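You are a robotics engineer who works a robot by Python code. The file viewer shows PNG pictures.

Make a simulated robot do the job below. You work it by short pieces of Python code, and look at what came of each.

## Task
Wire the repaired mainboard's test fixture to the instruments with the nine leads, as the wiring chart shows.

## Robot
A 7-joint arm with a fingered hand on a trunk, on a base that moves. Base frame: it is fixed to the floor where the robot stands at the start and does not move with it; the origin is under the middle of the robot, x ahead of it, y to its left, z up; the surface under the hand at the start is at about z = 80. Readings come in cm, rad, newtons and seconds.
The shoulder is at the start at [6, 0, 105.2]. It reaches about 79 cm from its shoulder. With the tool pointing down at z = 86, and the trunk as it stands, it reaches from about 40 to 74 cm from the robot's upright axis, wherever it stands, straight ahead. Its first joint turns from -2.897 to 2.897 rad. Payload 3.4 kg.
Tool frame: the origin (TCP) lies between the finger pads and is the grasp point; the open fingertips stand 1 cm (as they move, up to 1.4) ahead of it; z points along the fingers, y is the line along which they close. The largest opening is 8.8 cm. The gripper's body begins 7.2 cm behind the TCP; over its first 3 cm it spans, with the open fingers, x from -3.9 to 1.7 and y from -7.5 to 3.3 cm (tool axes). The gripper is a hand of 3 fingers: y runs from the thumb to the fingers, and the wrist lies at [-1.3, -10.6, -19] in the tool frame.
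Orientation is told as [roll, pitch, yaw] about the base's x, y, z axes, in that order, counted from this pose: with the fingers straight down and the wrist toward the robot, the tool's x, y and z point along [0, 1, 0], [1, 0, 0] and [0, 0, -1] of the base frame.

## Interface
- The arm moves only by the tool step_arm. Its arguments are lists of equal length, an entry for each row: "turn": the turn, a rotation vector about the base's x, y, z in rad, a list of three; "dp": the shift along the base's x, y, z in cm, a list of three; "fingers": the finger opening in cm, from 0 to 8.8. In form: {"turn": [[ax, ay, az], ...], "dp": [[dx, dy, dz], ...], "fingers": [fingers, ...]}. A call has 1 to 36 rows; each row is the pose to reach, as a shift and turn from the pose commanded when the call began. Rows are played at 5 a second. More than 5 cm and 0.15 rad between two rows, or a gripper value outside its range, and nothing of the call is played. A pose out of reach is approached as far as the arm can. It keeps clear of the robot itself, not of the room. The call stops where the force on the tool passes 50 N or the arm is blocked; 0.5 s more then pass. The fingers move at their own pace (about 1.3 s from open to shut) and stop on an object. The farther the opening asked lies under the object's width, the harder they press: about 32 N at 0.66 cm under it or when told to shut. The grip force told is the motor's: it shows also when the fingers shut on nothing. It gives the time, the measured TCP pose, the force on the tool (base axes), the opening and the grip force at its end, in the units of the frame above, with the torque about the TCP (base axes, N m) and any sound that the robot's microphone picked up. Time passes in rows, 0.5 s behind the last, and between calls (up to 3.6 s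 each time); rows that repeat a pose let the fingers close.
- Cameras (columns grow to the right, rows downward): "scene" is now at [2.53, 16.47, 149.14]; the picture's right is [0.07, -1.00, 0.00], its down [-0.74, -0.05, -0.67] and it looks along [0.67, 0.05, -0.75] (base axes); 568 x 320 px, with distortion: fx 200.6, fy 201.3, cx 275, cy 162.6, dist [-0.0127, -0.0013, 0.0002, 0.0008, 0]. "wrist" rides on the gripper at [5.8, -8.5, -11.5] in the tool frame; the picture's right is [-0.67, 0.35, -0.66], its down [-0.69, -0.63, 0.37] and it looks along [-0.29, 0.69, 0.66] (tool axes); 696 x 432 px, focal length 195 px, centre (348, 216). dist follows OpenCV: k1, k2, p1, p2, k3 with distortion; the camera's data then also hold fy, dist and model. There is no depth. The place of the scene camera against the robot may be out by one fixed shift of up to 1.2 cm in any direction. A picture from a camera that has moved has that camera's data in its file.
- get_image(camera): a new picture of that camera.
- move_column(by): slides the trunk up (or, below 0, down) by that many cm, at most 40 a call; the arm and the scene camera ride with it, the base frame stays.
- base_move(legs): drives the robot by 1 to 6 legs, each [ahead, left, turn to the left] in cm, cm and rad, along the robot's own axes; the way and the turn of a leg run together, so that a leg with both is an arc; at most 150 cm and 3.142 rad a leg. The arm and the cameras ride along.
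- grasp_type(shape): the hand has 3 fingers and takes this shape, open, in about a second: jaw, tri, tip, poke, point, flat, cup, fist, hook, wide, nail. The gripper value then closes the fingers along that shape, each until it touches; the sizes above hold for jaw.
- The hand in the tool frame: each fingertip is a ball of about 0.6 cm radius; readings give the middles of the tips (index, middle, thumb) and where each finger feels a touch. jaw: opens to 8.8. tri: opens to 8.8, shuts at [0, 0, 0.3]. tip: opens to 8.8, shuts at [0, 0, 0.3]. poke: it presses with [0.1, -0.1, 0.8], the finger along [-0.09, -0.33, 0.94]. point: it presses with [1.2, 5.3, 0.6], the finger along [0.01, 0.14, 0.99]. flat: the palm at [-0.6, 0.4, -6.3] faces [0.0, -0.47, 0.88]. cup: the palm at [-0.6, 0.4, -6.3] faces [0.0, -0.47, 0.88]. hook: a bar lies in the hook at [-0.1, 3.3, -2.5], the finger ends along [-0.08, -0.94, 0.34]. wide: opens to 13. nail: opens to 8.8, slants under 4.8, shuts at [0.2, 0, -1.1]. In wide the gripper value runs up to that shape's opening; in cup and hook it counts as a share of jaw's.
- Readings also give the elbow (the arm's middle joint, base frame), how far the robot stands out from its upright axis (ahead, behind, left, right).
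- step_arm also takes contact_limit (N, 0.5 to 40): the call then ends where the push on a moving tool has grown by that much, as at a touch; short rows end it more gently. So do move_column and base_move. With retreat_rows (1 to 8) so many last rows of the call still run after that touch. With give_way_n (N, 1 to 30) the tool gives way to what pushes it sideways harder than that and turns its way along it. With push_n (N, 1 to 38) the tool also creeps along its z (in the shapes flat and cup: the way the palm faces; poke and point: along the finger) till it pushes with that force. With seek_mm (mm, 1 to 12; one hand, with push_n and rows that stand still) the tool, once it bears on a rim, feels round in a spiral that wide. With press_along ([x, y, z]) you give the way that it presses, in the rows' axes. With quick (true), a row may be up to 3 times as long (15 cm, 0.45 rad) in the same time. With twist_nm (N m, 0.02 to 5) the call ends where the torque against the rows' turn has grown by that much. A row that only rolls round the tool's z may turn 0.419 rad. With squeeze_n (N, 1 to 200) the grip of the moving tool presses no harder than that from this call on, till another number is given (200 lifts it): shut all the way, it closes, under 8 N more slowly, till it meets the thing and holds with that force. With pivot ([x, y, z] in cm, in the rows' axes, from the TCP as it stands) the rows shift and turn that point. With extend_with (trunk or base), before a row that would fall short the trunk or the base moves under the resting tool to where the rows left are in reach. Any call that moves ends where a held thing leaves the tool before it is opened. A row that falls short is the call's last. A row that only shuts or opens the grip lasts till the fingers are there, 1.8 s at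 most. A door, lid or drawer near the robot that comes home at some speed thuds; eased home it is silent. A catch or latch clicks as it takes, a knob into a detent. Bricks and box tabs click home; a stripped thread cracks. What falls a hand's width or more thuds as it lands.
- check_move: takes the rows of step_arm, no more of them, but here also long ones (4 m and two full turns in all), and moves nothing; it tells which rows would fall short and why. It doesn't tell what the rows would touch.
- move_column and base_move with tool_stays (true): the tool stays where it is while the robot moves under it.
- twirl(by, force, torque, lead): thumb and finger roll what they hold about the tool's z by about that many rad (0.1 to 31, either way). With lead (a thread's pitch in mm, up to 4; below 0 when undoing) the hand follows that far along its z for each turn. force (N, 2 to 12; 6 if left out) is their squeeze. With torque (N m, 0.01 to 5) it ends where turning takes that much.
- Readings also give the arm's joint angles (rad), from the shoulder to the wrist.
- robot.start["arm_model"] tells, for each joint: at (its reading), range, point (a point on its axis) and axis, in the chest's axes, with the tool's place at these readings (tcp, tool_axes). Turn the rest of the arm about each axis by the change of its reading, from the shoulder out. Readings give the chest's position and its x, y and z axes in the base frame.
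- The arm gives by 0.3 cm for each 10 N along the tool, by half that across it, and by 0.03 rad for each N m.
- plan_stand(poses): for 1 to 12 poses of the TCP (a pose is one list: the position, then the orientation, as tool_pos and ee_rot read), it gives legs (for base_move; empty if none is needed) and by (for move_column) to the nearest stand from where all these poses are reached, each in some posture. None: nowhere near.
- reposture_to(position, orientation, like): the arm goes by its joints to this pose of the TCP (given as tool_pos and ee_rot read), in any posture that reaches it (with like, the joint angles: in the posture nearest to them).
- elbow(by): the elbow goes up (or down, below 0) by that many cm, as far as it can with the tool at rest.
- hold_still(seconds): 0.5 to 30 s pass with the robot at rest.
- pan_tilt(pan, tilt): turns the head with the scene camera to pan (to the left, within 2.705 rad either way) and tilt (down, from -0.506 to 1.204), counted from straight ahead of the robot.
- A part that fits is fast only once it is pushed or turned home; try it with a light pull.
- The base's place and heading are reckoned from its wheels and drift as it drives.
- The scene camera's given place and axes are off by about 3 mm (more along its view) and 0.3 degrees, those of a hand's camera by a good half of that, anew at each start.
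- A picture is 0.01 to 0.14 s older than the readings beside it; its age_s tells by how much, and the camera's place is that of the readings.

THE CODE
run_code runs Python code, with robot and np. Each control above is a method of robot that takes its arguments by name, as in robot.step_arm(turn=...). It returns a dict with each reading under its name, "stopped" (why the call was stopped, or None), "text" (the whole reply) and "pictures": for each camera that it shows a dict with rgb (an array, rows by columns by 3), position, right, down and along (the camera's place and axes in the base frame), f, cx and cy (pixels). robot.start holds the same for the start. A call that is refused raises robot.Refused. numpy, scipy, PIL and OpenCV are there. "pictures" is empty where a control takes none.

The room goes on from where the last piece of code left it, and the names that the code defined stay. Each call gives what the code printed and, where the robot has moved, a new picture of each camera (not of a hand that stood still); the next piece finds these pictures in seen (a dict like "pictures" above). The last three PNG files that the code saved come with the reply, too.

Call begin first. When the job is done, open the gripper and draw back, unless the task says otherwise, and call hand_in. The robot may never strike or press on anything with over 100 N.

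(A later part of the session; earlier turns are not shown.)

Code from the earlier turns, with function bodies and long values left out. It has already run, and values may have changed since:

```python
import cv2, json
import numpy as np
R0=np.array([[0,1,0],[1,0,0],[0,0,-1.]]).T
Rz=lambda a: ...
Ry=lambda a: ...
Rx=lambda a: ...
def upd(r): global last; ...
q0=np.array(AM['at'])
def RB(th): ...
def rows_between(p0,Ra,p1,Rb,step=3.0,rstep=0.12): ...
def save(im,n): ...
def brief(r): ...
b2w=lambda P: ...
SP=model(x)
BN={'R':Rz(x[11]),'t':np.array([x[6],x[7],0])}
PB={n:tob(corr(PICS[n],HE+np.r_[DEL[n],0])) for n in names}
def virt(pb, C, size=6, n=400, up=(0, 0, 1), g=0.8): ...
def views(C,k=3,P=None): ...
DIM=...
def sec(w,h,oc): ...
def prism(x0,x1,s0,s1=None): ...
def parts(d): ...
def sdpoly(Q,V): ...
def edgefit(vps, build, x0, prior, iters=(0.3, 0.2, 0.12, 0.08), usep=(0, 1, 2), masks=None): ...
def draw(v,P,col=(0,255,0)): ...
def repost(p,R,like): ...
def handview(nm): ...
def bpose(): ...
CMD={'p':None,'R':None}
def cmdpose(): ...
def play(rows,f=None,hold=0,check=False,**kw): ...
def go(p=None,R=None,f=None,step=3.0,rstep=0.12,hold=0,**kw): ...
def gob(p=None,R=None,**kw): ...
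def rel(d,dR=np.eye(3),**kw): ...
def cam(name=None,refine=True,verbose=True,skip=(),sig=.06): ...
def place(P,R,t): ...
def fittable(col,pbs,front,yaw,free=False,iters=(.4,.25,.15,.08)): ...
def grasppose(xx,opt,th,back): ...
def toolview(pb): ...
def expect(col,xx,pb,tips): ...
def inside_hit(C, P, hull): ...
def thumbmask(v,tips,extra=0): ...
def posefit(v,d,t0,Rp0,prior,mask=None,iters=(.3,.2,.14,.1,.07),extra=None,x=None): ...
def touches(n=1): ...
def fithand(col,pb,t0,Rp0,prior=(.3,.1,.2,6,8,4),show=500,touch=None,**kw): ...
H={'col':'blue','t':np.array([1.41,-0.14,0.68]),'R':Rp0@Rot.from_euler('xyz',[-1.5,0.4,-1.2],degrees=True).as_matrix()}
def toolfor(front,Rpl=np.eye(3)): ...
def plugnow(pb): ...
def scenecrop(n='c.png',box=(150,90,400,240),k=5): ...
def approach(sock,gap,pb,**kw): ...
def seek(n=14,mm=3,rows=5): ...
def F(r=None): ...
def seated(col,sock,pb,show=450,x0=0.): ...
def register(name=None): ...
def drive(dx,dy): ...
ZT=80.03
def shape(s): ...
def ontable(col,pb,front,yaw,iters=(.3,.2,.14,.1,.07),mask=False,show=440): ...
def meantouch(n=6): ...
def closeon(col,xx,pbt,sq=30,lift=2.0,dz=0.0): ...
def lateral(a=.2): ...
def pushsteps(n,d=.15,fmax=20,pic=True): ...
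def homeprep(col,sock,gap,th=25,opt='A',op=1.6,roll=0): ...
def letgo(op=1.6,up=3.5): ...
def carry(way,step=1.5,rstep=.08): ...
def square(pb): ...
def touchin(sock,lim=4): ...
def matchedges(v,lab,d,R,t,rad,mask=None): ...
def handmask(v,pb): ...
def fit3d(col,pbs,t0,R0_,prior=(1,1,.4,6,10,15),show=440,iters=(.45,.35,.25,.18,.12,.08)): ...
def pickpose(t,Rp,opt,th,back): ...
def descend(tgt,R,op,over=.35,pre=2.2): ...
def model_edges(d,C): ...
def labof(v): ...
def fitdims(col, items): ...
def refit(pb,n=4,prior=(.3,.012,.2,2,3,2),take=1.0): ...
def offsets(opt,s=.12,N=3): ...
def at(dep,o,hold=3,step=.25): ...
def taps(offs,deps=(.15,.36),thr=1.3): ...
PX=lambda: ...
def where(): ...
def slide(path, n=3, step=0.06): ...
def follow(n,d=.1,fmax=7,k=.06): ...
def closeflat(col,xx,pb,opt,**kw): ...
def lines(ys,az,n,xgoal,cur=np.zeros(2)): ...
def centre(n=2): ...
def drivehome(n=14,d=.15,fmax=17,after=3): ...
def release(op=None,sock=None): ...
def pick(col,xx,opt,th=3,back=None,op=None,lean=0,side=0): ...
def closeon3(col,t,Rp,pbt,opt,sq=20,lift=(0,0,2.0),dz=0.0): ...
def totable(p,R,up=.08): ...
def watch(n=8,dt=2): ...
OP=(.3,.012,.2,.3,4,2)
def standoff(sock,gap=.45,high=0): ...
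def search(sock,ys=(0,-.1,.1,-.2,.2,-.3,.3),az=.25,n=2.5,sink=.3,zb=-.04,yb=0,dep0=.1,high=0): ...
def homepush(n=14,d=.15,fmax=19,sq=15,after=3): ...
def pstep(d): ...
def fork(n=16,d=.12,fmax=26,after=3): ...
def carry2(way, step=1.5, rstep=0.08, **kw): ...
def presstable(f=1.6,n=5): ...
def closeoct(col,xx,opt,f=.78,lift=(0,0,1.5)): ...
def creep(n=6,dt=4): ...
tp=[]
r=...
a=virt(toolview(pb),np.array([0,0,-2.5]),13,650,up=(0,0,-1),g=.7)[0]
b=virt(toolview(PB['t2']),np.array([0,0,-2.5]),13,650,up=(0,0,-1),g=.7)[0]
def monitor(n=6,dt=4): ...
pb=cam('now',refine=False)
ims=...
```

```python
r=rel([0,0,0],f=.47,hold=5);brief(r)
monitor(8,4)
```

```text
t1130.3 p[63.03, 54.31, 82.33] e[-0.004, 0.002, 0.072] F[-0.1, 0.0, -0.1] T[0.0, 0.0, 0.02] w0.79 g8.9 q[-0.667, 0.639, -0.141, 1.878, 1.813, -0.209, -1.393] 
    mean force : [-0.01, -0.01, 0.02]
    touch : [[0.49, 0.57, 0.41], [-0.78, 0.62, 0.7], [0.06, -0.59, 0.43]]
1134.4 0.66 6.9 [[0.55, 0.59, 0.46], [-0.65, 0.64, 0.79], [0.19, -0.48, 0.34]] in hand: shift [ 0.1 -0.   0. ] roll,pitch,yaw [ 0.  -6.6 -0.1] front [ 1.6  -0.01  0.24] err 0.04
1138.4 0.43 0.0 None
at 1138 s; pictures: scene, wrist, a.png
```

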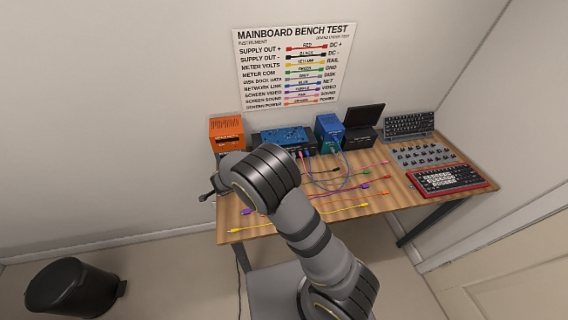

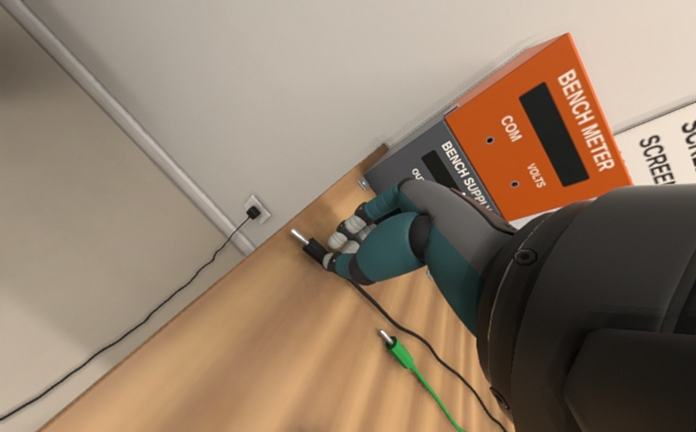

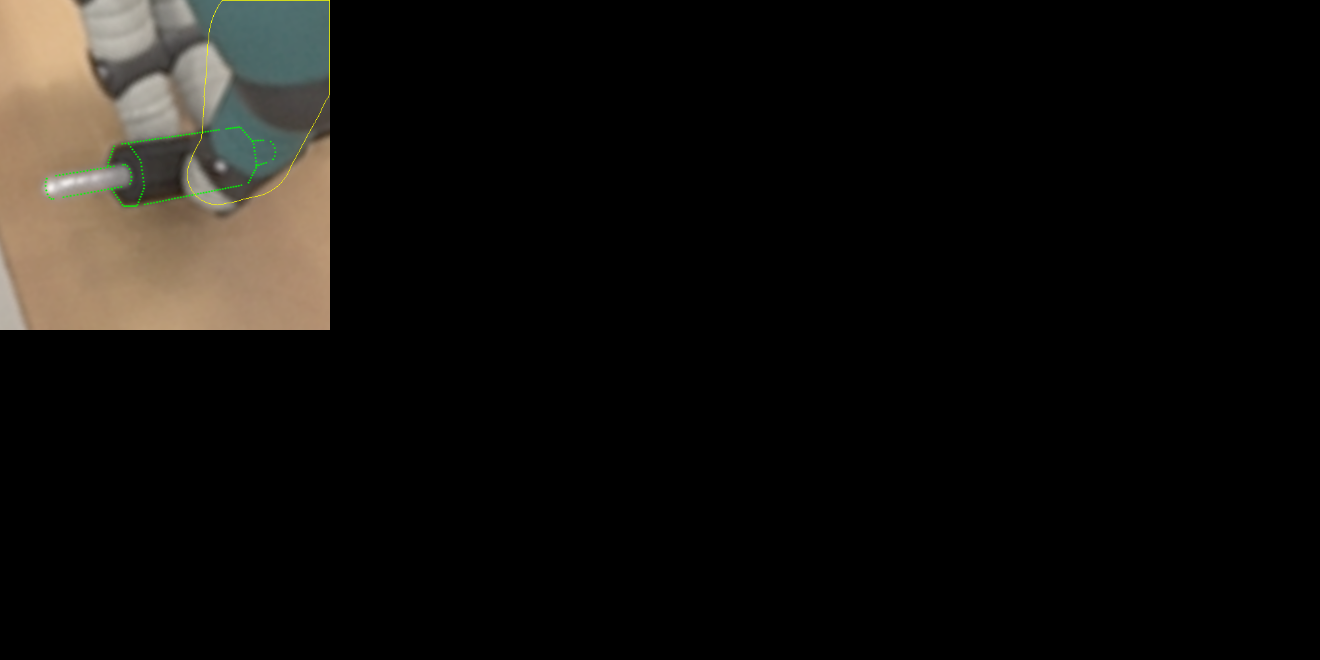

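```python
go(f=2.0,hold=3);rel([0,0,2.5],step=1,hold=2);pb=cam('r')
xx,im=ontable('black',pb,[-12.9,56.2],97)
def pickoct(col,xx,opt,th=0,back=1.35,op=2.0,lean=0):
    pb2,x2,im0=pick(col,xx,opt,th=th,back=back,op=op,lean=lean)
    pb3=presstable(f=DIM[col]['w']+.4)
    x3,im1=ontable(col,pb3,x2,x2[3],iters=(.2,.14,.1,.07),mask=True,show=500)
    print('plug in tool',(pb3['tR'].T@(np.r_[x3[:2],ZT+DIM[col]['h']/2]-pb3['tp'])).round(2))
    return x3,np.hstack([im0,im1])
x3,im=pickoct('black',xx,'B',back=1.25);save(im,'b.png')
def closeoct(col,xx,opt,f=.5,sq=7,lift=(0,0,1.5)):
    r=rel([0,0,0],f=f,hold=8,squeeze_n=sq);brief(r)
    if r['stopped']:r=rel([0,0,0],f=f,hold=6);brief(r)
    pb1=cam(verbose=False);print('tp',pb1['tp'].round(2),'tips',[(pb1['tp']+pb1['tR']@t).round(2).tolist() for t in pb1['tips']])
    r=rel(lift,step=.4,hold=1);brief(r)
    H.update(col=col,t=pb1['tR'].T@(np.r_[xx[:2],ZT+DIM[col]['h']/2]-pb1['tp']),R=pb1['tR'].T@Rz(xx[3]),opt=opt);print('expected',H['t'].round(2))
    return refit(None,3,prior=OP)
im=closeoct('black',x3,'B')
monitor(8,7)
```

```text
cam fix [ 0.025 -0.143  0.097] ['COM', 'VOLTS'] rms 0.04
black on table [-13.29  56.17  80.03  99.82] err 0.101
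t1141.6 p[62.84, 54.71, 85.8] e[-0.005, 0.002, 0.11] F[0.1, 0.3, -0.1] T[0.01, -0.02, -0.02] w1.99 g0.1 q[-0.538, 0.538, 0.012, 1.892, 1.969, -0.281, -1.642] 
cam fix [-0.003 -0.04   0.063] ['COM', 'VOLTS'] rms 0.03
STOPPED: stopped in row 12: the force on the tool changed by as much as was asked; the commanded pose now lies on the row's line, as far along as the tool got []
t1148.1 p[62.84, 55.05, 81.06] e[-0.003, 0.002, 0.11] F[0.6, 0.5, 2.6] T[0.04, -0.03, -0.03] w2.05 g0.0 q[-0.749, 0.689, -0.225, 1.866, 1.717, -0.148, -1.271] STOP: stopped in row 12: the force on the tool changed by as much as was asked; the commanded pose now lies on the row's line, as far along as the tool got
    touch : [[0.87, 1.73, 0.98], [-0.58, 1.43, 0.97], [0.31, -1.87, 0.91]]
    stopped in row 12 : the force on the tool changed by as much as was asked; the commanded pose now lies on the row's line, as far along as the tool got
cam fix [-0.014 -0.054  0.042] ['COM', 'VOLTS'] rms 0.01
tool [-13.038  55.02   80.997] aim [-13.078  54.94   81.13 ]
black on table [-13.2   56.14  80.03  96.91] err 0.077
STOPPED: stopped in row 2: the held thing left the tool; the commanded pose is now the measured one []
pressed [-0.5 -0.2  4.2] 1.58 [[0.78, 1.42, 0.94], None, [0.28, -1.81, 0.98]] tp [-13.08  55.01  81.01] tips [[-11.87, 55.71, 80.59], [-11.5, 54.4, 80.7], [-14.58, 54.74, 80.73]]
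black on table [-13.18  56.16  80.03  99.36] err 0.044
plug in tool [1.14 0.09 0.37]
t1152.1 p[62.85, 55.09, 81.06] e[-0.002, 0.0, 0.11] F[0.0, 0.5, 3.6] T[0.03, -0.03, -0.02] w1.0 g7.0 q[-0.754, 0.689, -0.23, 1.866, 1.709, -0.145, -1.26] 
    mean force : [1.06, 0.56, 3.44]
    touch : [[0.64, 0.83, 0.6], [-0.86, 0.64, 0.35], [-0.02, -0.7, 0.28]]
tp [-13.02  55.07  81.  ] tips [[-12.16, 55.76, 80.66], [-11.81, 54.43, 80.77], [-14.08, 54.87, 80.8]]
t1153.4 p[62.78, 55.13, 82.29] e[-0.006, 0.002, 0.11] F[-0.7, 0.3, -0.2] T[0.01, -0.01, 0.0] w0.99 g7.1 q[-0.681, 0.642, -0.145, 1.873, 1.808, -0.197, -1.403] 
    touch : [[0.5, 0.62, 0.38], [-0.85, 0.53, 0.29], [0.0, -0.67, 0.16]]
expected [1.1  0.03 0.36]
touch [[0.5, 0.58, 0.33], [-0.9, 0.61, 0.29], [0.04, -0.72, 0.24]] w 0.99
in hand: shift [ 0.03 -0.    0.05] roll,pitch,yaw [ 0.  -1.   0.5] front [ 1.13 -0.09  0.31] err 0.04
1162.0 1.01 7.5 [[0.54, 0.52, 0.33], [-0.9, 0.64, 0.25], [0.04, -0.75, 0.19]] in hand: shift [ 0.02 -0.    0.04] roll,pitch,yaw [ 0.  -0.9  0.1] front [ 1.15 -0.09  0.27] err 0.037
1169.0 1.02 7.2 [[0.6, 0.63, 0.4], [-0.85, 0.72, 0.3], [0.05, -0.66, 0.16]] in hand: shift [-0.04 -0.   -0.04] roll,pitch,yaw [0.  0.4 0.9] front [ 1.11 -0.09  0.31] err 0.04
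1176.0 1.04 7.2 [[0.47, 0.65, 0.31], [-0.72, 0.74, 0.33], [-0.02, -0.73, 0.19]] in hand: shift [-0.01 -0.   -0.02] roll,pitch,yaw [0.  0.5 0.6] front [ 1.09 -0.09  0.33] err 0.034
1183.0 1.05 7.4 [[0.52, 0.56, 0.3], [-0.84, 0.65, 0.25], [-0.02, -0.62, 0.16]] in hand: shift [ 0.04 -0.    0.03] roll,pitch,yaw [ 0.  -1.  -0.3] front [ 1.13 -0.09  0.3 ] err 0.034
1190.0 0.97 7.2 [[0.53, 0.58, 0.3], [-0.89, 0.69, 0.33], [0.02, -0.61, 0.16]] in hand: shift [-0.   -0.   -0.02] roll,pitch,yaw [0.  0.2 0.1] front [ 1.13 -0.09  0.33] err 0.034
1197.0 0.97 6.6 [[0.45, 0.58, 0.29], [-0.95, 0.74, 0.28], [0.02, -0.68, 0.2]] in hand: shift [-0.02 -0.    0.  ] roll,pitch,yaw [ 0.  -0.3  0.1] front [ 1.11 -0.09  0.32] err 0.038
1204.0 0.97 6.9 [[0.5, 0.49, 0.27], [-0.86, 0.69, 0.29], [-0.05, -0.79, 0.18]] in hand: shift [ 0.02 -0.    0.02] roll,pitch,yaw [ 0.  -0.5 -0.3] front [ 1.13 -0.09  0.31] err 0.04
1211.0 0.97 6.1 [[0.48, 0.58, 0.28], [-0.9, 0.67, 0.23], [-0.02, -0.72, 0.21]] in hand: shift [-0.01 -0.   -0.02] roll,pitch,yaw [0.  0.5 0.3] front [ 1.12 -0.08  0.33] err 0.033
at 1211 s; pictures: scene, wrist, b.png, a.png
```

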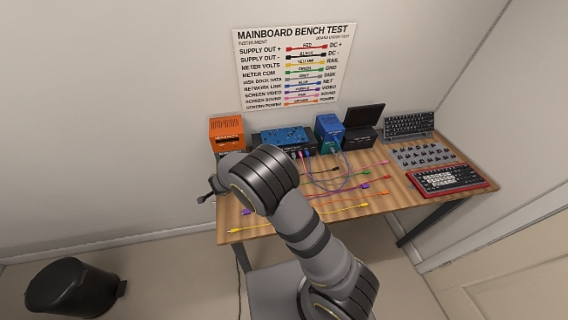

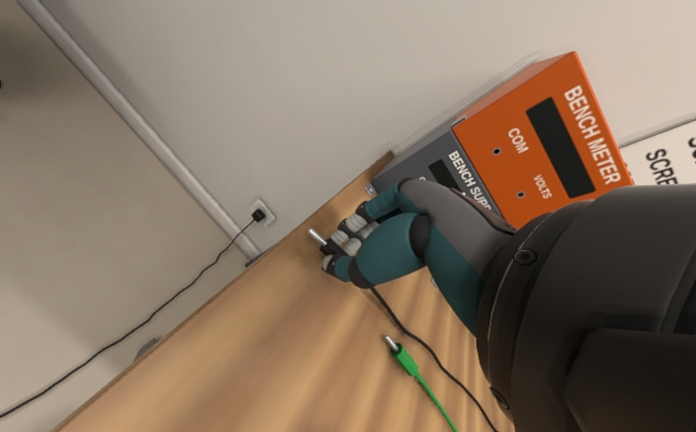

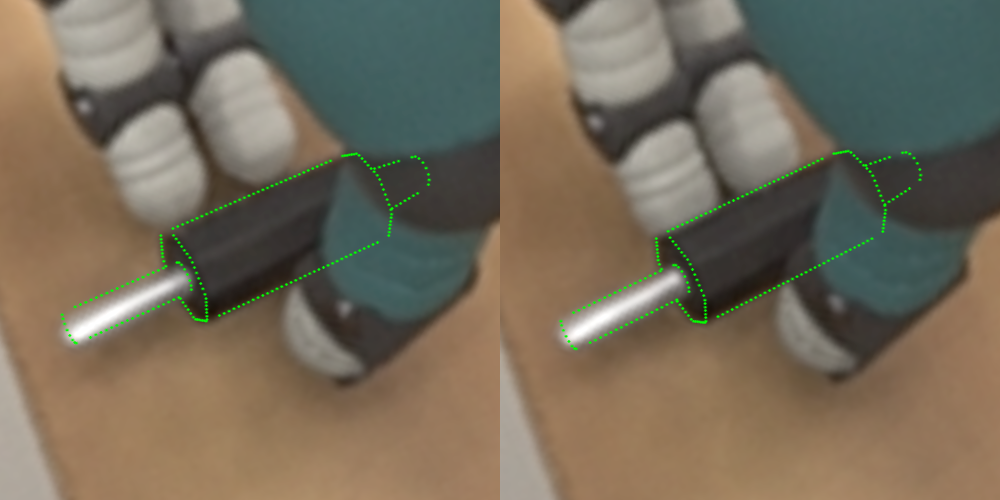

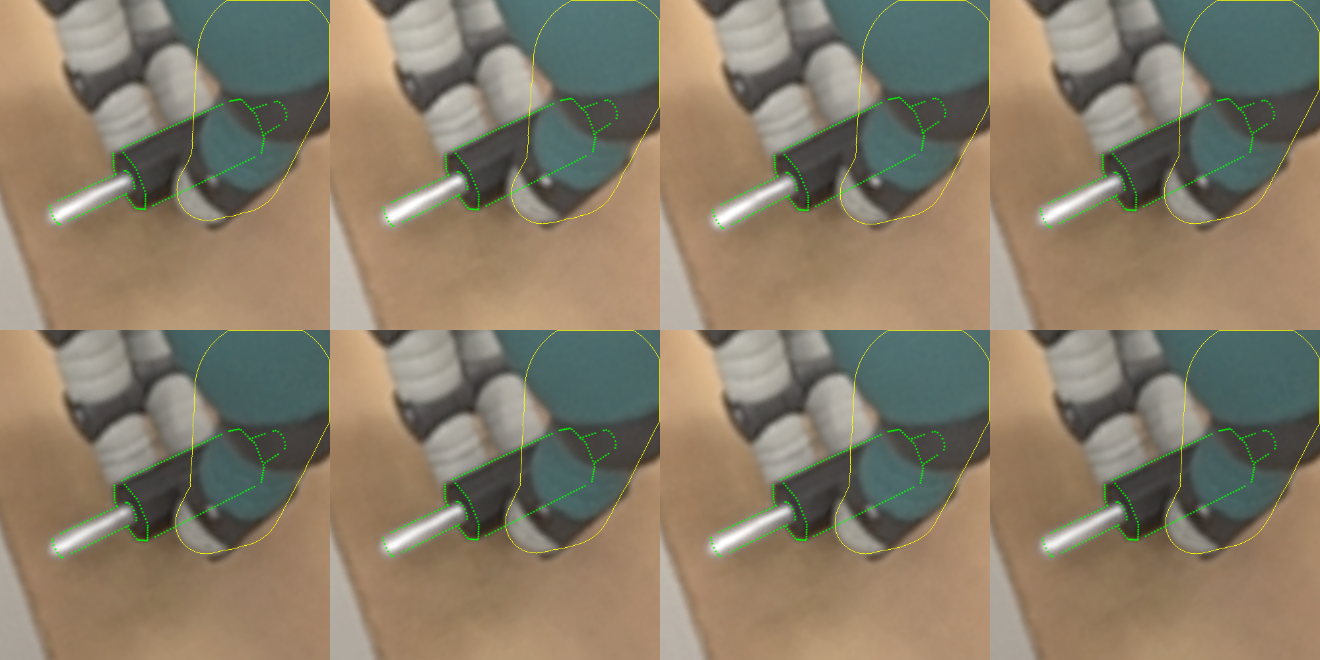

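```python
def carry2(way,step=1.2,rstep=.06,**kw):
    for w in way:
        Rp=Rz(w[3])@Ry(-(w[4] if len(w)>4 else 0))@Rx(w[5] if len(w)>5 else 0)
        r=gob(*toolfor(w[:3],Rp),step=step,rstep=rstep,**kw);print(w,'F',F(r),'w',r['gripper_width'],r['gripper_force'],'q',r['joint angles'])
        if r['stopped'] or any('reach' in k for k in r) or not r.get('touch'):return False
    return True
carry2([(-12,56,88,96,10),(-12,56,96,93,25),(-12,56,103,92,35)],contact_limit=4)
im=refit(None,2,prior=OP);save(im,'a.png')
scenecrop(box=(190,110,400,240))
```

```text
(-12, 56, 88, 96, 10) F [ 0.2  0.7 -0.5] w 0.97 7.7 q [-0.417, 0.497, 0.096, 1.881, 2.082, -0.248, -1.669]
(-12, 56, 96, 93, 25) F [ 0.8  0.3 -0.5] w 0.97 6.7 q [0.11, 0.342, 0.574, 1.948, 2.496, -0.206, -2.032]
(-12, 56, 103, 92, 35) F [ 0.4 -0.3 -0.2] w 0.97 6.8 q [0.691, 0.356, 1.169, 1.934, 2.674, -0.271, -2.196]
touch [[0.52, 0.62, 0.32], [-0.96, 0.67, 0.3], [0.02, -0.68, 0.24]] w 0.97
in hand: shift [ 0.01 -0.    0.03] roll,pitch,yaw [ 0.  -0.3 -0.3] front [ 1.12 -0.1   0.3 ] err 0.048
at 1222 s; pictures: scene, wrist, a.png, c.png
```

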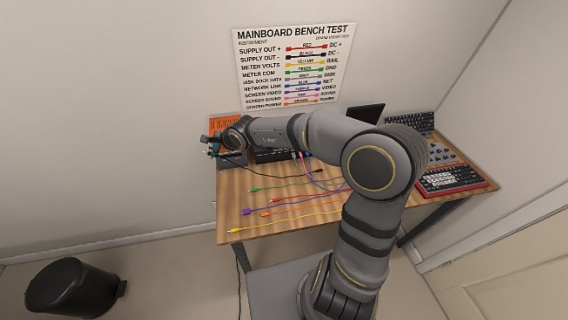

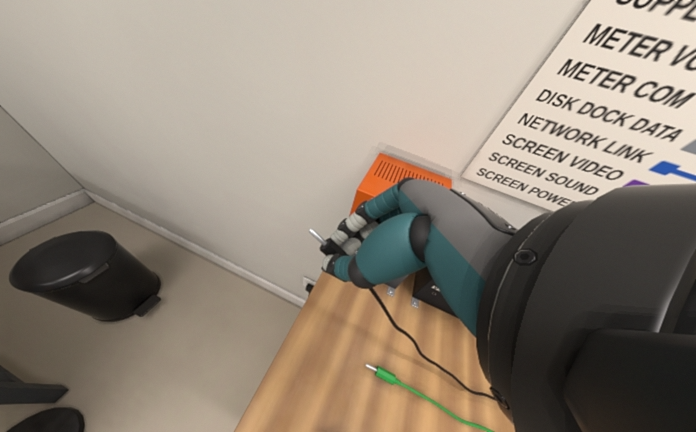

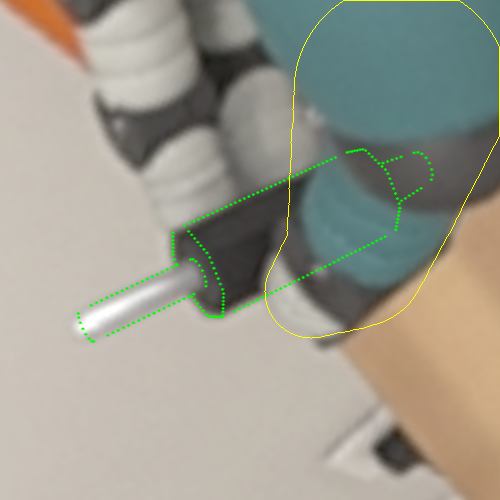

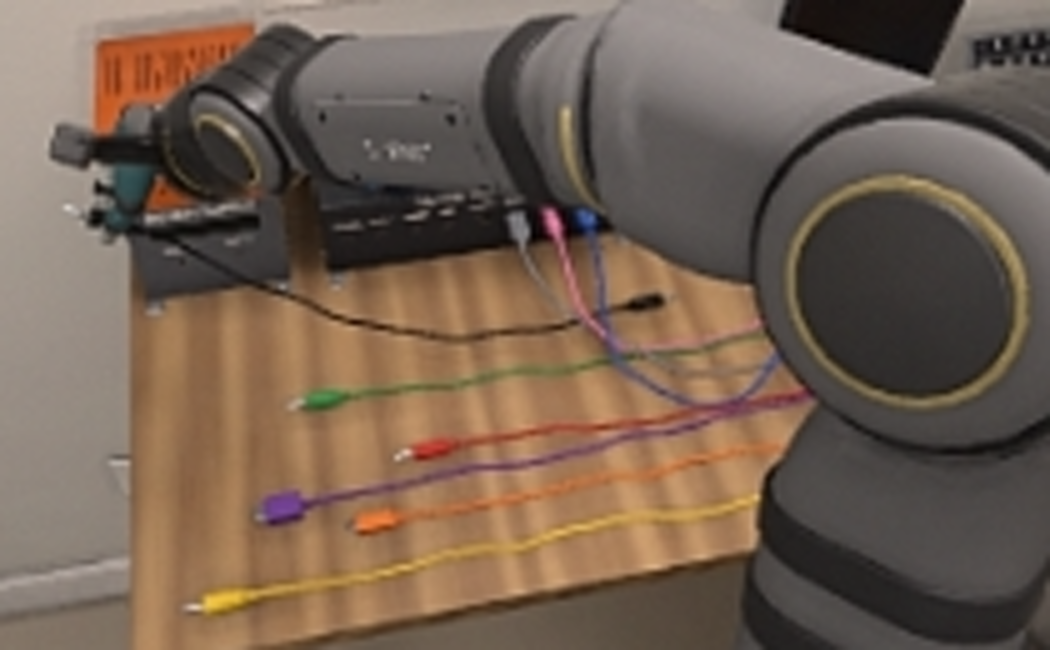

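```python
ok=carry2([(-11.5,57,111,92,42)],contact_limit=4)
scenecrop('a.png',box=(190,110,400,240))
if ok:ok=carry2([(-11,57,118,92,48)],contact_limit=4)
scenecrop(box=(190,110,400,240))
```

```text
(-11.5, 57, 111, 92, 42) F [-0.7 -0.   0.1] w 0.97 6.5 q [0.909, 0.499, 1.518, 1.794, 2.534, -0.459, -2.077]
(-11, 57, 118, 92, 48) F [1.  0.7 0.2] w 0.97 6.7 q [0.944, 0.632, 1.698, 1.646, 2.459, -0.623, -2.023]
at 1229 s; pictures: scene, wrist, a.png, c.png
```

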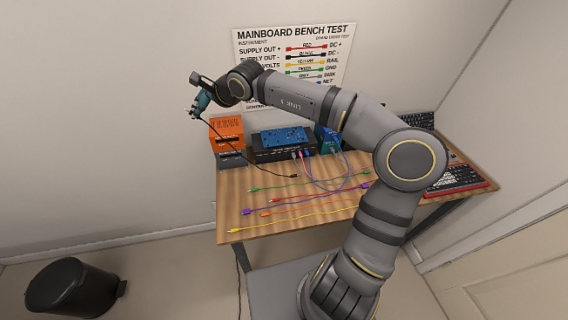

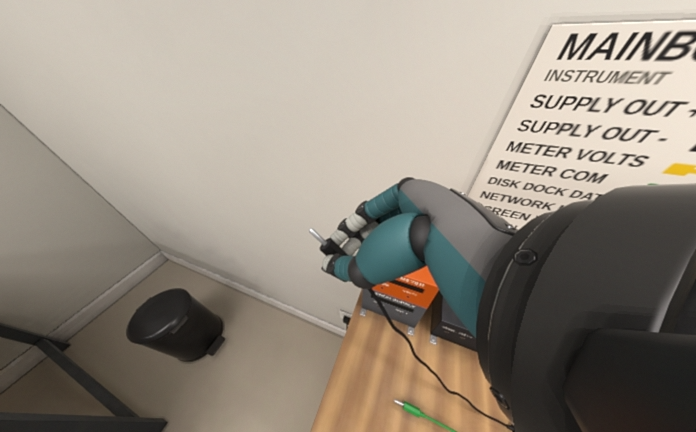

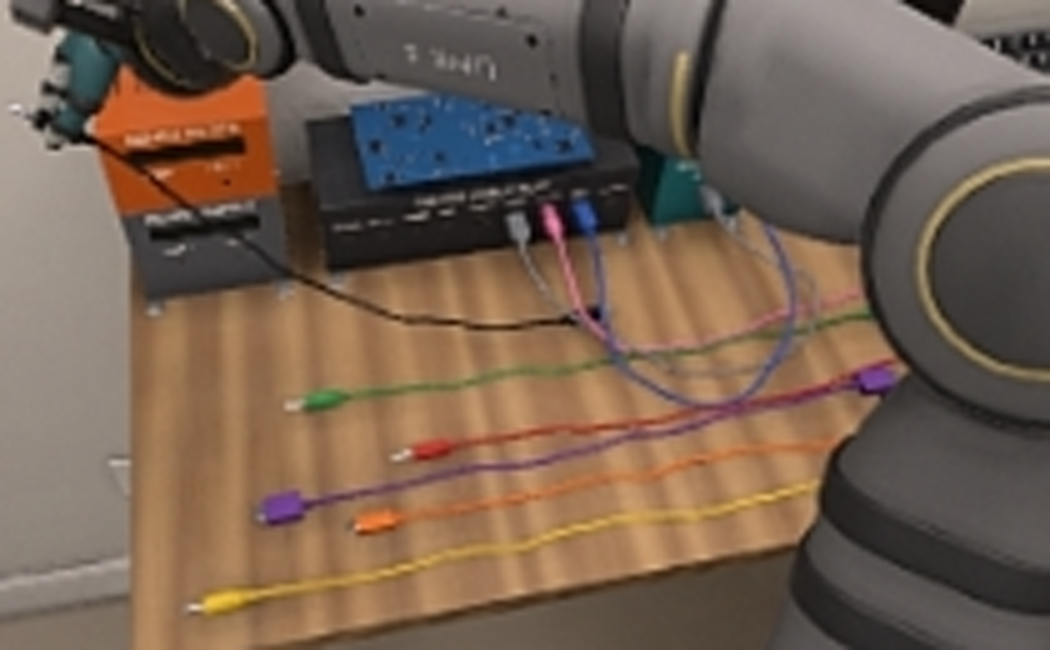

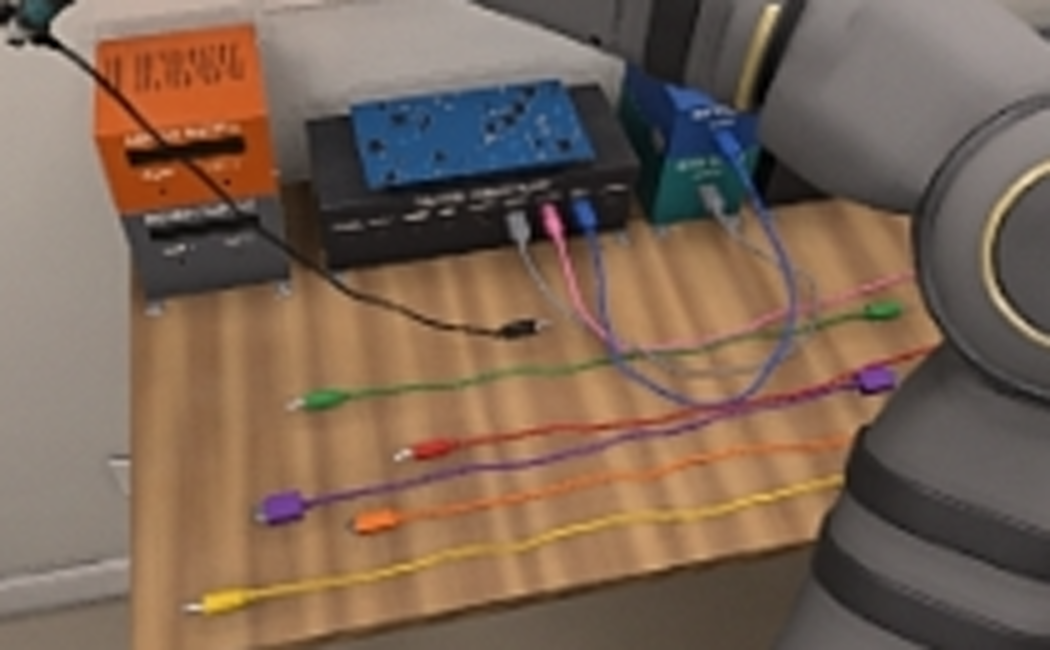

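```python
ok=carry2([(-10,57,124.5,90,52)],contact_limit=4)
scenecrop('a.png',box=(190,110,400,240))
if ok:ok=carry2([(-20,54,118,60,45),(-22,53,106,30,30)],contact_limit=4)
scenecrop(box=(190,110,400,240))
```

```text
(-10, 57, 124.5, 90, 52) F [ 0.2  0.2 -1.5] w 0.96 6.6 q [0.862, 0.654, 1.74, 1.44, 2.442, -0.773, -1.986]
(-20, 54, 118, 60, 45) F [0.1 0.  0.1] w 0.96 6.6 q [1.597, 0.473, 2.498, 2.042, 2.046, -0.944, -1.002]
(-22, 53, 106, 30, 30) F [-0.1 -0.7 -0.4] w 0.96 7.1 q [1.243, 0.005, 2.154, 1.991, 2.304, -1.215, -0.618]
at 1243 s; pictures: scene, wrist, a.png, c.png
```

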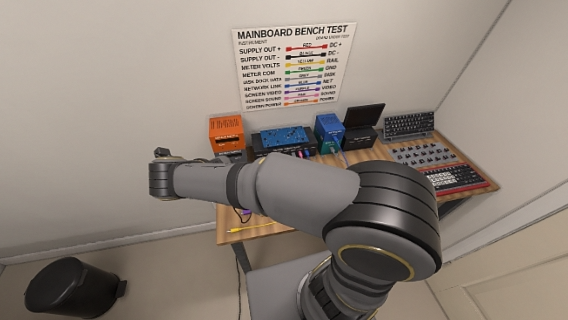

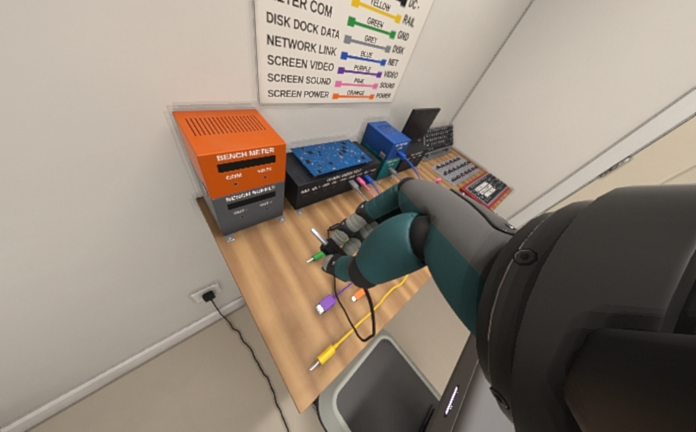

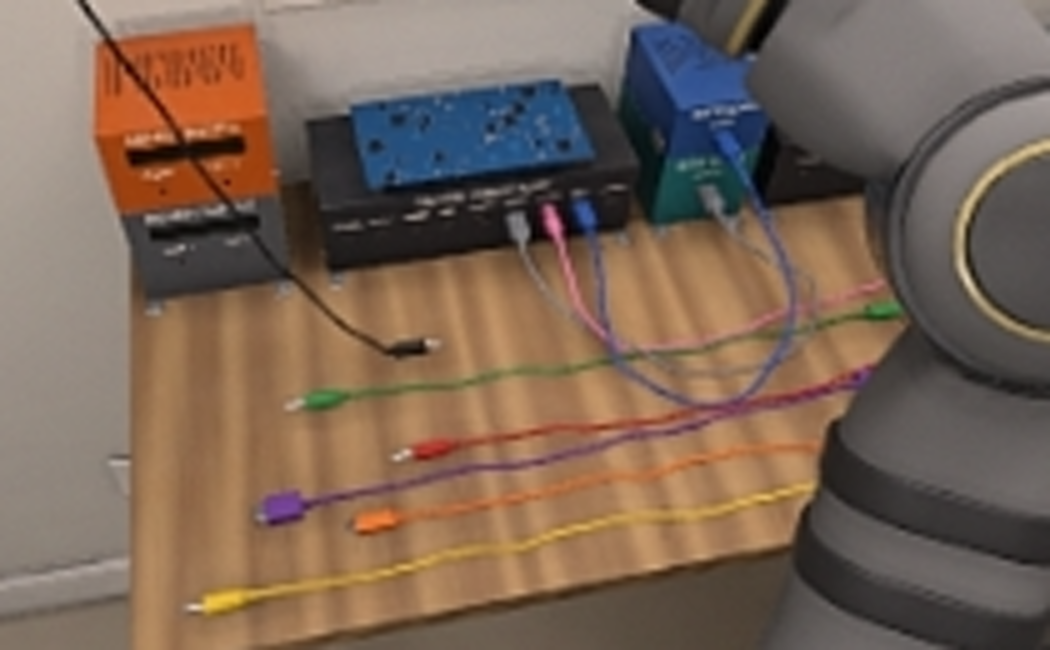

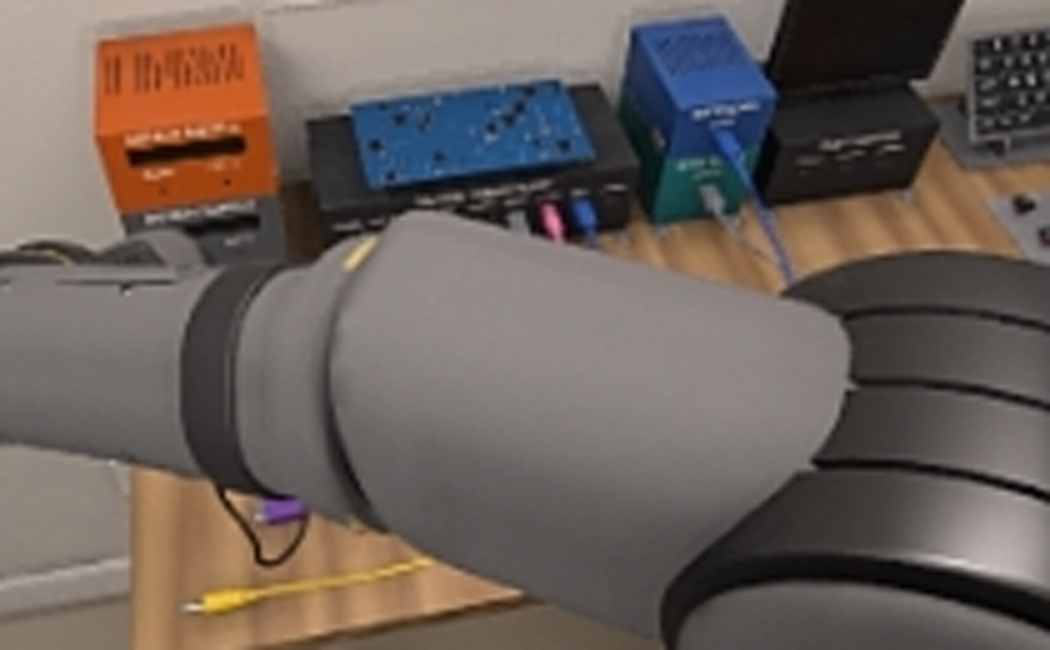

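```python
def square(pb):
    Rp=pb['tR']@H['R'];dR=Rx(H.get('roll',0))@Rp.T;arm=pb['tR']@H['t'];rel(arm-dR@arm,dR,rstep=.04)
H['roll']=-25
ok=carry2([(-15,53,95,10,12,-5),(-9,53,87,0,0,-20),(-6,52.9,85,0,0,-25)],contact_limit=4)
im=refit(None,3,prior=OP);save(im,'a.png')
pb=cam('r');print(plugnow(pb));scenecrop(box=(170,90,380,220))
```

```text
(-15, 53, 95, 10, 12, -5) F [ 0.3  0.5 -0.3] w 0.96 7.4 q [1.96, -0.773, 2.487, 1.374, 2.88, -1.389, -0.901]
STOPPED: None ['row 2 (row 2: joint 3, 5 at its end (1 is at the shoulder); short by 0.6 cm and 0.017 rad)']
(-9, 53, 87, 0, 0, -20) F [ 1.1 -0.  -0.5] w 0.96 6.9 q [2.03, -0.862, 2.531, 1.257, 2.88, -1.461, -0.915]
touch [[0.48, 0.59, 0.26], [-0.87, 0.69, 0.44], [0.01, -0.72, 0.31]] w 0.96
in hand: shift [-0.   -0.    0.09] roll,pitch,yaw [ 0.  -5.4 -0.6] front [ 1.11 -0.11  0.2 ] err 0.057
cam fix [-0.131 -0.333 -0.069] ['COM', 'VOLTS'] rms 0.06
(array([-14.036,  52.883,  93.693]), array([ -7.438, -15.742,   8.977]))
at 1252 s; pictures: scene, wrist, a.png, c.png
```

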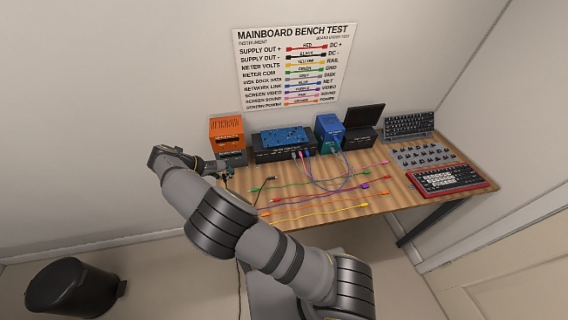

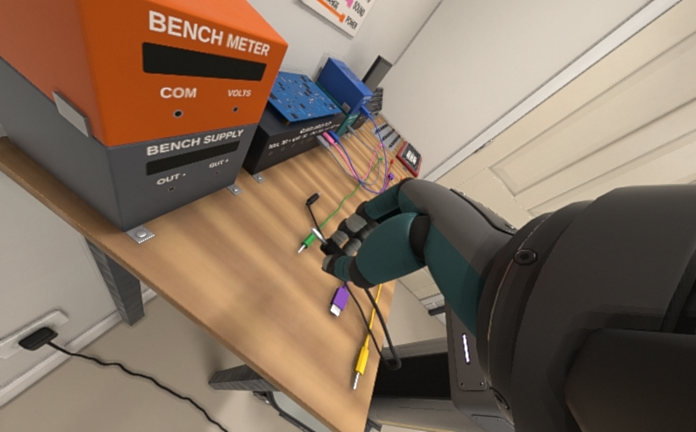

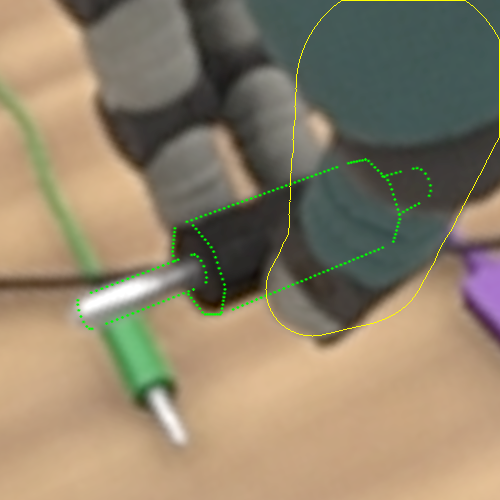

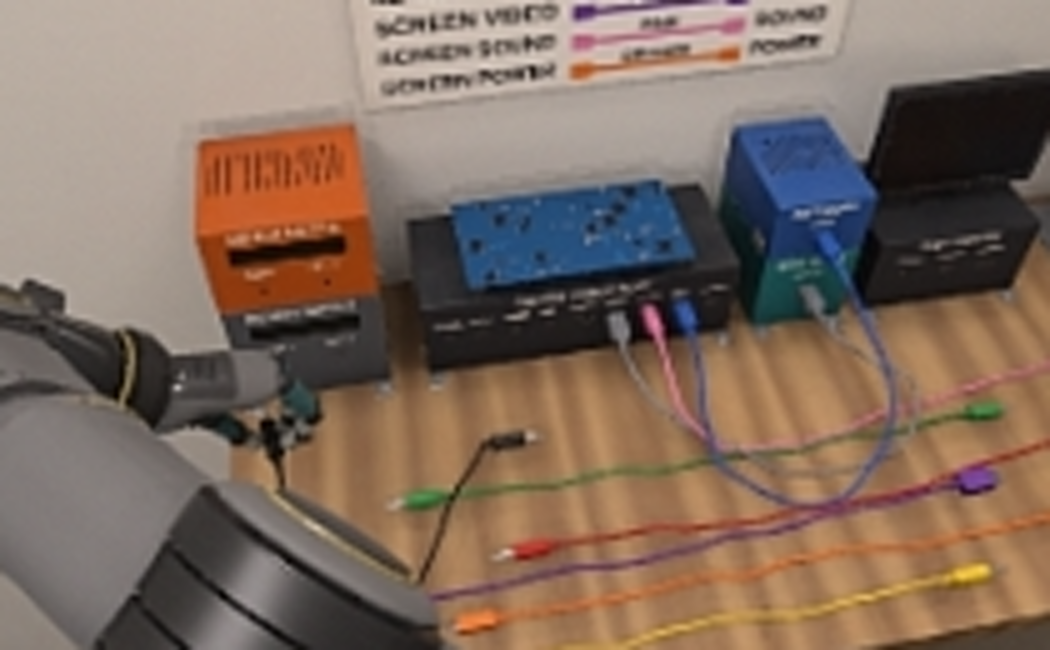

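```python
print([ (j['range']) for j in robot.start['arm_model']['joints']] if 'joints' in robot.start['arm_model'] else robot.start['arm_model'])
def chk(p,R):
    p0,Ra=cmdpose();r=play(rows_between(p0,Ra,b2w(p),BN['R']@R,3,.12),check=True);return r['text'] if isinstance(r,dict) else r
for yw in (30,50):
    print(yw,chk(*toolfor([-8,53,81],Rz(yw))))
```

```text
{'at': [0.07295, -0.38816, -0.15882, 1.96751, 0.1042, 0.93026, -0.27471], 'range': [[-2.86234, 2.86234], [-1.46608, 2.05949], [-2.56563, 2.56563], [0.03491, 2.56563], [-2.86234, 2.86234], [-2.00713, 2.00713], [-3.00197, 3.00197]], 'point': [[6.06, -0.04, -15.32], [6.07, -0.05, 0.03], [3.13, 0.16, 7.26], [-0.65, -0.11, 25.42], [9.05, -2.48, 28.7], [29.66, -7.08, 28.41], [33.87, -7.07, 22.82]], 'axis': [[-0.0007, 0.0005, -1.0], [0.0728, 0.9973, 0.0004], [-0.3768, 0.0271, 0.9259], [0.2179, 0.9741, 0.0601], [0.976, -0.2175, -0.0137], [0.2167, 0.9624, 0.1635], [0.6012, 0.0004, -0.7991]], 'slides': [False, False, False, False, False, False, False], 'tcp': [40.24, -5.8, 9.42], 'tool_axes': [[0.0, 1.0, 0.0005], [1.0, 0.0, -0.0008], [-0.0008, 0.0005, -1.0]]}
30 would fall short: row 1, 2, 3, 4, 5 (row 1: joint 3, 5 at its end (1 is at the shoulder); short by 1.9 cm and 0.07 rad; another posture of the arm reaches the last pose; with extend_with the robot looks for a place from which the rows are in reach)
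fingertips at the last pose, as now bent (base frame): [[67.4, 51.2, 81.0], [66.2, 50.6, 81.3], [66.1, 52.9, 81.2]]
50 would fall short: row 6, 7 (row 6: joint 3, 5 at its end (1 is at the shoulder); short by 2.1 cm and 0.105 rad; another posture of the arm reaches the last pose; with extend_with the robot looks for a place from which the rows are in reach)
fingertips at the last pose, as now bent (base frame): [[67.9, 51.3, 81.0], [67.0, 50.2, 81.3], [66.0, 52.4, 81.2]]
at 1252 s; pictures: scene, wrist
```

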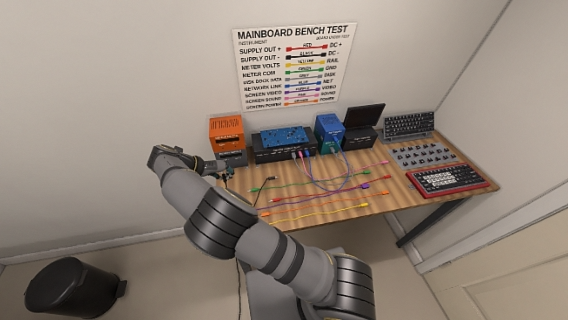

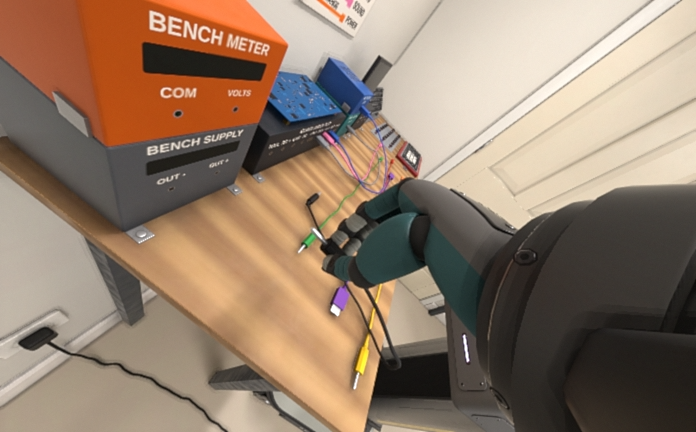

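```python
for p,yw in (([-8,53,81],65),([-8,53,81],80),([-7,50,81],60),([-7,48,81],50),([-8,53,81],95)):
    print(p,yw,chk(*toolfor(p,Rz(yw)))[:200])
```

```text
[-8, 53, 81] 65 every row is in reach
fingertips at the last pose, as now bent (base frame): [[68.2, 51.4, 81.0], [67.6, 50.2, 81.3], [66.1, 52.0, 81.2]]
[-8, 53, 81] 80 every row is in reach
fingertips at the last pose, as now bent (base frame): [[68.4, 51.6, 81.0], [68.2, 50.3, 81.3], [66.3, 51.7, 81.2]]
[-7, 50, 81] 60 every row is in reach
fingertips at the last pose, as now bent (base frame): [[68.9, 48.3, 81.0], [68.2, 47.1, 81.3], [66.9, 49.1, 81.2]]
[-7, 48, 81] 50 every row is in reach
fingertips at the last pose, as now bent (base frame): [[68.6, 46.2, 81.0], [67.7, 45.2, 81.3], [66.7, 47.4, 81.2]]
[-8, 53, 81] 95 every row is in reach
fingertips at the last pose, as now bent (base frame): [[68.6, 51.9, 81.0], [68.7, 50.5, 81.3], [66.5, 51.4, 81.2]]
at 1252 s; pictures: scene, wrist
```

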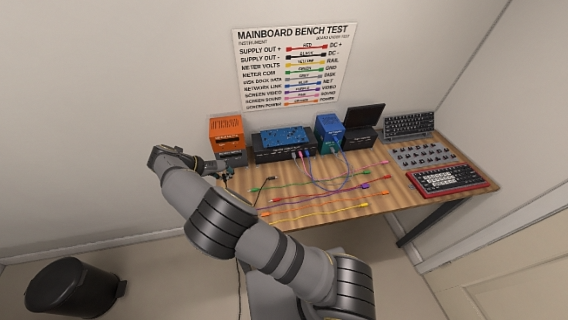

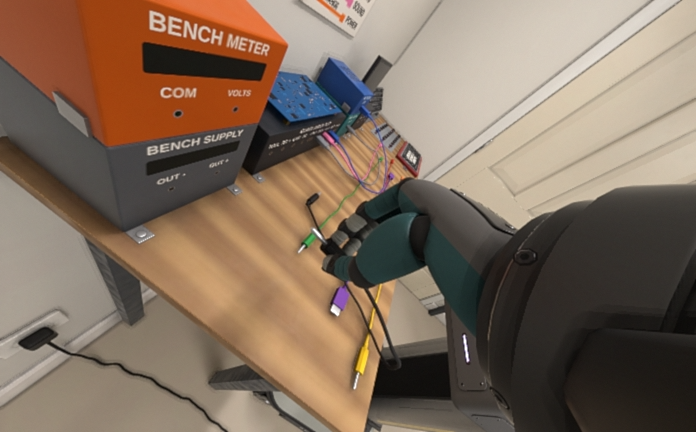

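```python
H['roll']=0
ok=carry2([(-8,52.5,85,65,3),(-7.5,52.5,81.6,65,3)],contact_limit=4)
r=rel([0,0,-1.2],step=.15,contact_limit=2);brief(r)
go(f=2.0,hold=4);rel([0,0,5],step=1.2)
gob([-16,46,102],R0,step=2)
repost(b2w([-16,46,102]),BN['R']@R0,q0);CMD['p']=None
scenecrop(box=(170,90,380,220))
```

```text
(-8, 52.5, 85, 65, 3) F [-0.4 -0.1 -0.3] w 0.96 6.9 q [2.162, -0.838, 2.58, 1.536, 2.784, -0.651, -1.784]
(-7.5, 52.5, 81.6, 65, 3) F [ 0.4  0.7 -0.9] w 0.96 7.0 q [2.176, -0.935, 2.58, 1.499, 2.812, -0.6, -1.765]
STOPPED: stopped in row 9: the force on the tool changed by as much as was asked; the commanded pose now lies on the row's line, as far along as the tool got []
t1261.0 p[67.48, 50.99, 81.09] e[-0.094, -0.012, -0.509] F[0.1, 0.3, -0.8] T[0.0, -0.02, -0.01] w0.96 g7.0 q[2.176, -0.963, 2.58, 1.492, 2.817, -0.585, -1.754] STOP: stopped in row 9: the force on the tool changed by as much as was asked; the commanded pose now lies on the row's line, as far along as the tool got
    touch : [[0.52, 0.64, 0.3], [-0.91, 0.7, 0.42], [0.1, -0.66, 0.3]]
    stopped in row 9 : the force on the tool changed by as much as was asked; the commanded pose now lies on the row's line, as far along as the tool got
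t1271.3 p[59.19, 46.24, 102.01] e[-0.001, -0.002, -0.058] F[-1.7, 0.6, 0.1] T[0.02, 0.04, 0.0] w1.96 g0.1 q[0.646, -0.021, 1.063, 2.037, -0.485, 0.576, 0.805]
at 1271 s; pictures: scene, wrist, c.png
```

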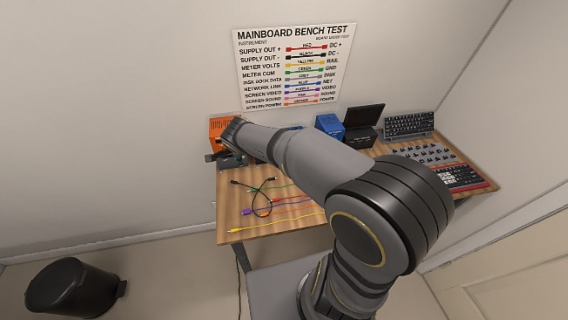

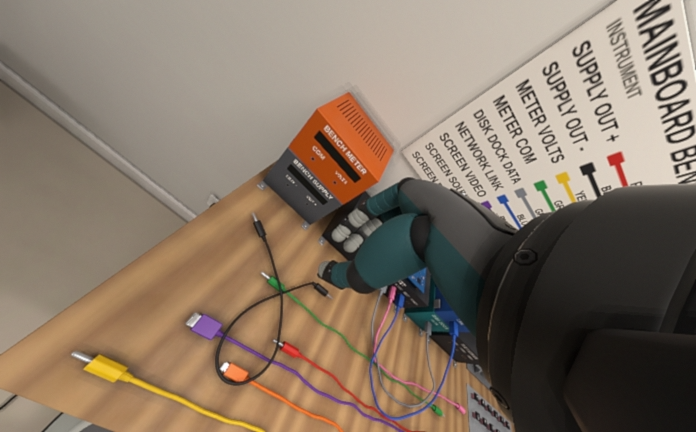

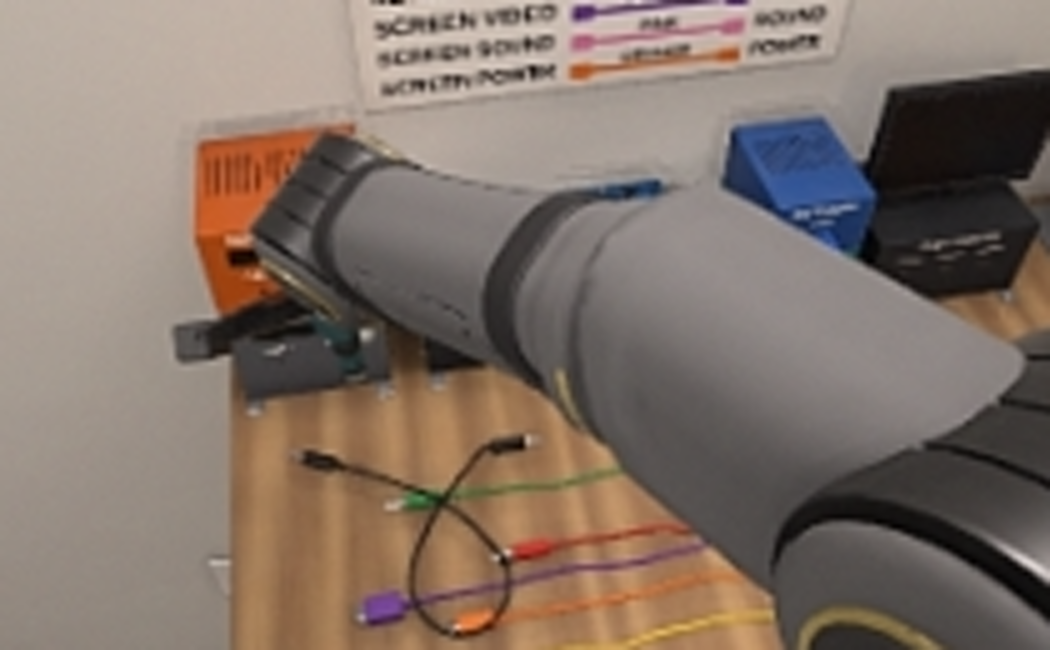

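```python
Rt=Rx(-25)@RB(5)
brief(gob([-10,52.9,90],Rz(40)@RB(5),step=2.5))
print(chk([-4,52.86,84.8],Rt))
brief(gob([-6,52.86,85],Rt,step=1.5,contact_limit=4))
pb=cam('r');print(pb['tp'])
r=gob([-1.6,52.86,84.85],Rt,step=.3,contact_limit=2);brief(r)
pb=cam('r');print(pb['tp'],r.get('touch'));scenecrop(box=(170,90,380,220))
```

```text
t1273.4 p[65.88, 52.77, 90.04] e[0.086, 0.002, -0.935] F[0.5, 0.1, 0.3] T[0.01, -0.04, 0.01] w1.96 g0.0 q[-0.143, 0.817, 0.695, 1.468, -1.229, 1.281, 2.178] 
would fall short: row 5, 6, 7 (row 5: the arm is stretched; short by 0.5 cm and 0.052 rad; no clear posture reaches the last pose from here; it does with the base 20.0 cm ahead and 0.0 to the left; with extend_with the robot looks for a place from which the rows are in reach)
fingertips at the last pose, as now bent (base frame): [[72.3, 50.7, 85.2], [70.9, 50.7, 85.1], [72.0, 53.7, 83.8]]
STOPPED: None ['row 6 (row 6: the arm is stretched; short by 1.0 cm and 0.122 rad)']
t1275.9 p[68.66, 52.53, 86.54] e[0.053, -0.311, -1.419] F[0.4, -0.9, 0.8] T[-0.01, 0.01, -0.01] w1.96 g0.0 q[-0.635, 1.477, 0.271, 0.29, -1.119, 1.852, 2.086] 
    out of reach, approached as far as the arm can : row 6 (row 6: the arm is stretched; short by 1.0 cm and 0.122 rad)
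cam fix [-0.031 -0.014  0.017] ['COM'] rms 0.01
[-7.32  52.862 86.589]
STOPPED: None ['row 2 (row 2: the arm is stretched; short by 0.6 cm and 0.017 rad)']
t1276.8 p[68.62, 52.25, 86.32] e[0.06, -0.316, -1.433] F[-0.4, 0.4, 0.8] T[0.01, -0.01, 0.03] w1.96 g0.0 q[-0.651, 1.529, 0.234, 0.204, -1.098, 1.866, 2.061] 
    out of reach, approached as far as the arm can : row 2 (row 2: the arm is stretched; short by 0.6 cm and 0.017 rad)
cam fix [-0.093  0.001 -0.07 ] ['COM'] rms 0.01
[-7.375 52.804 86.527] None
at 1277 s; pictures: scene, wrist, c.png
```

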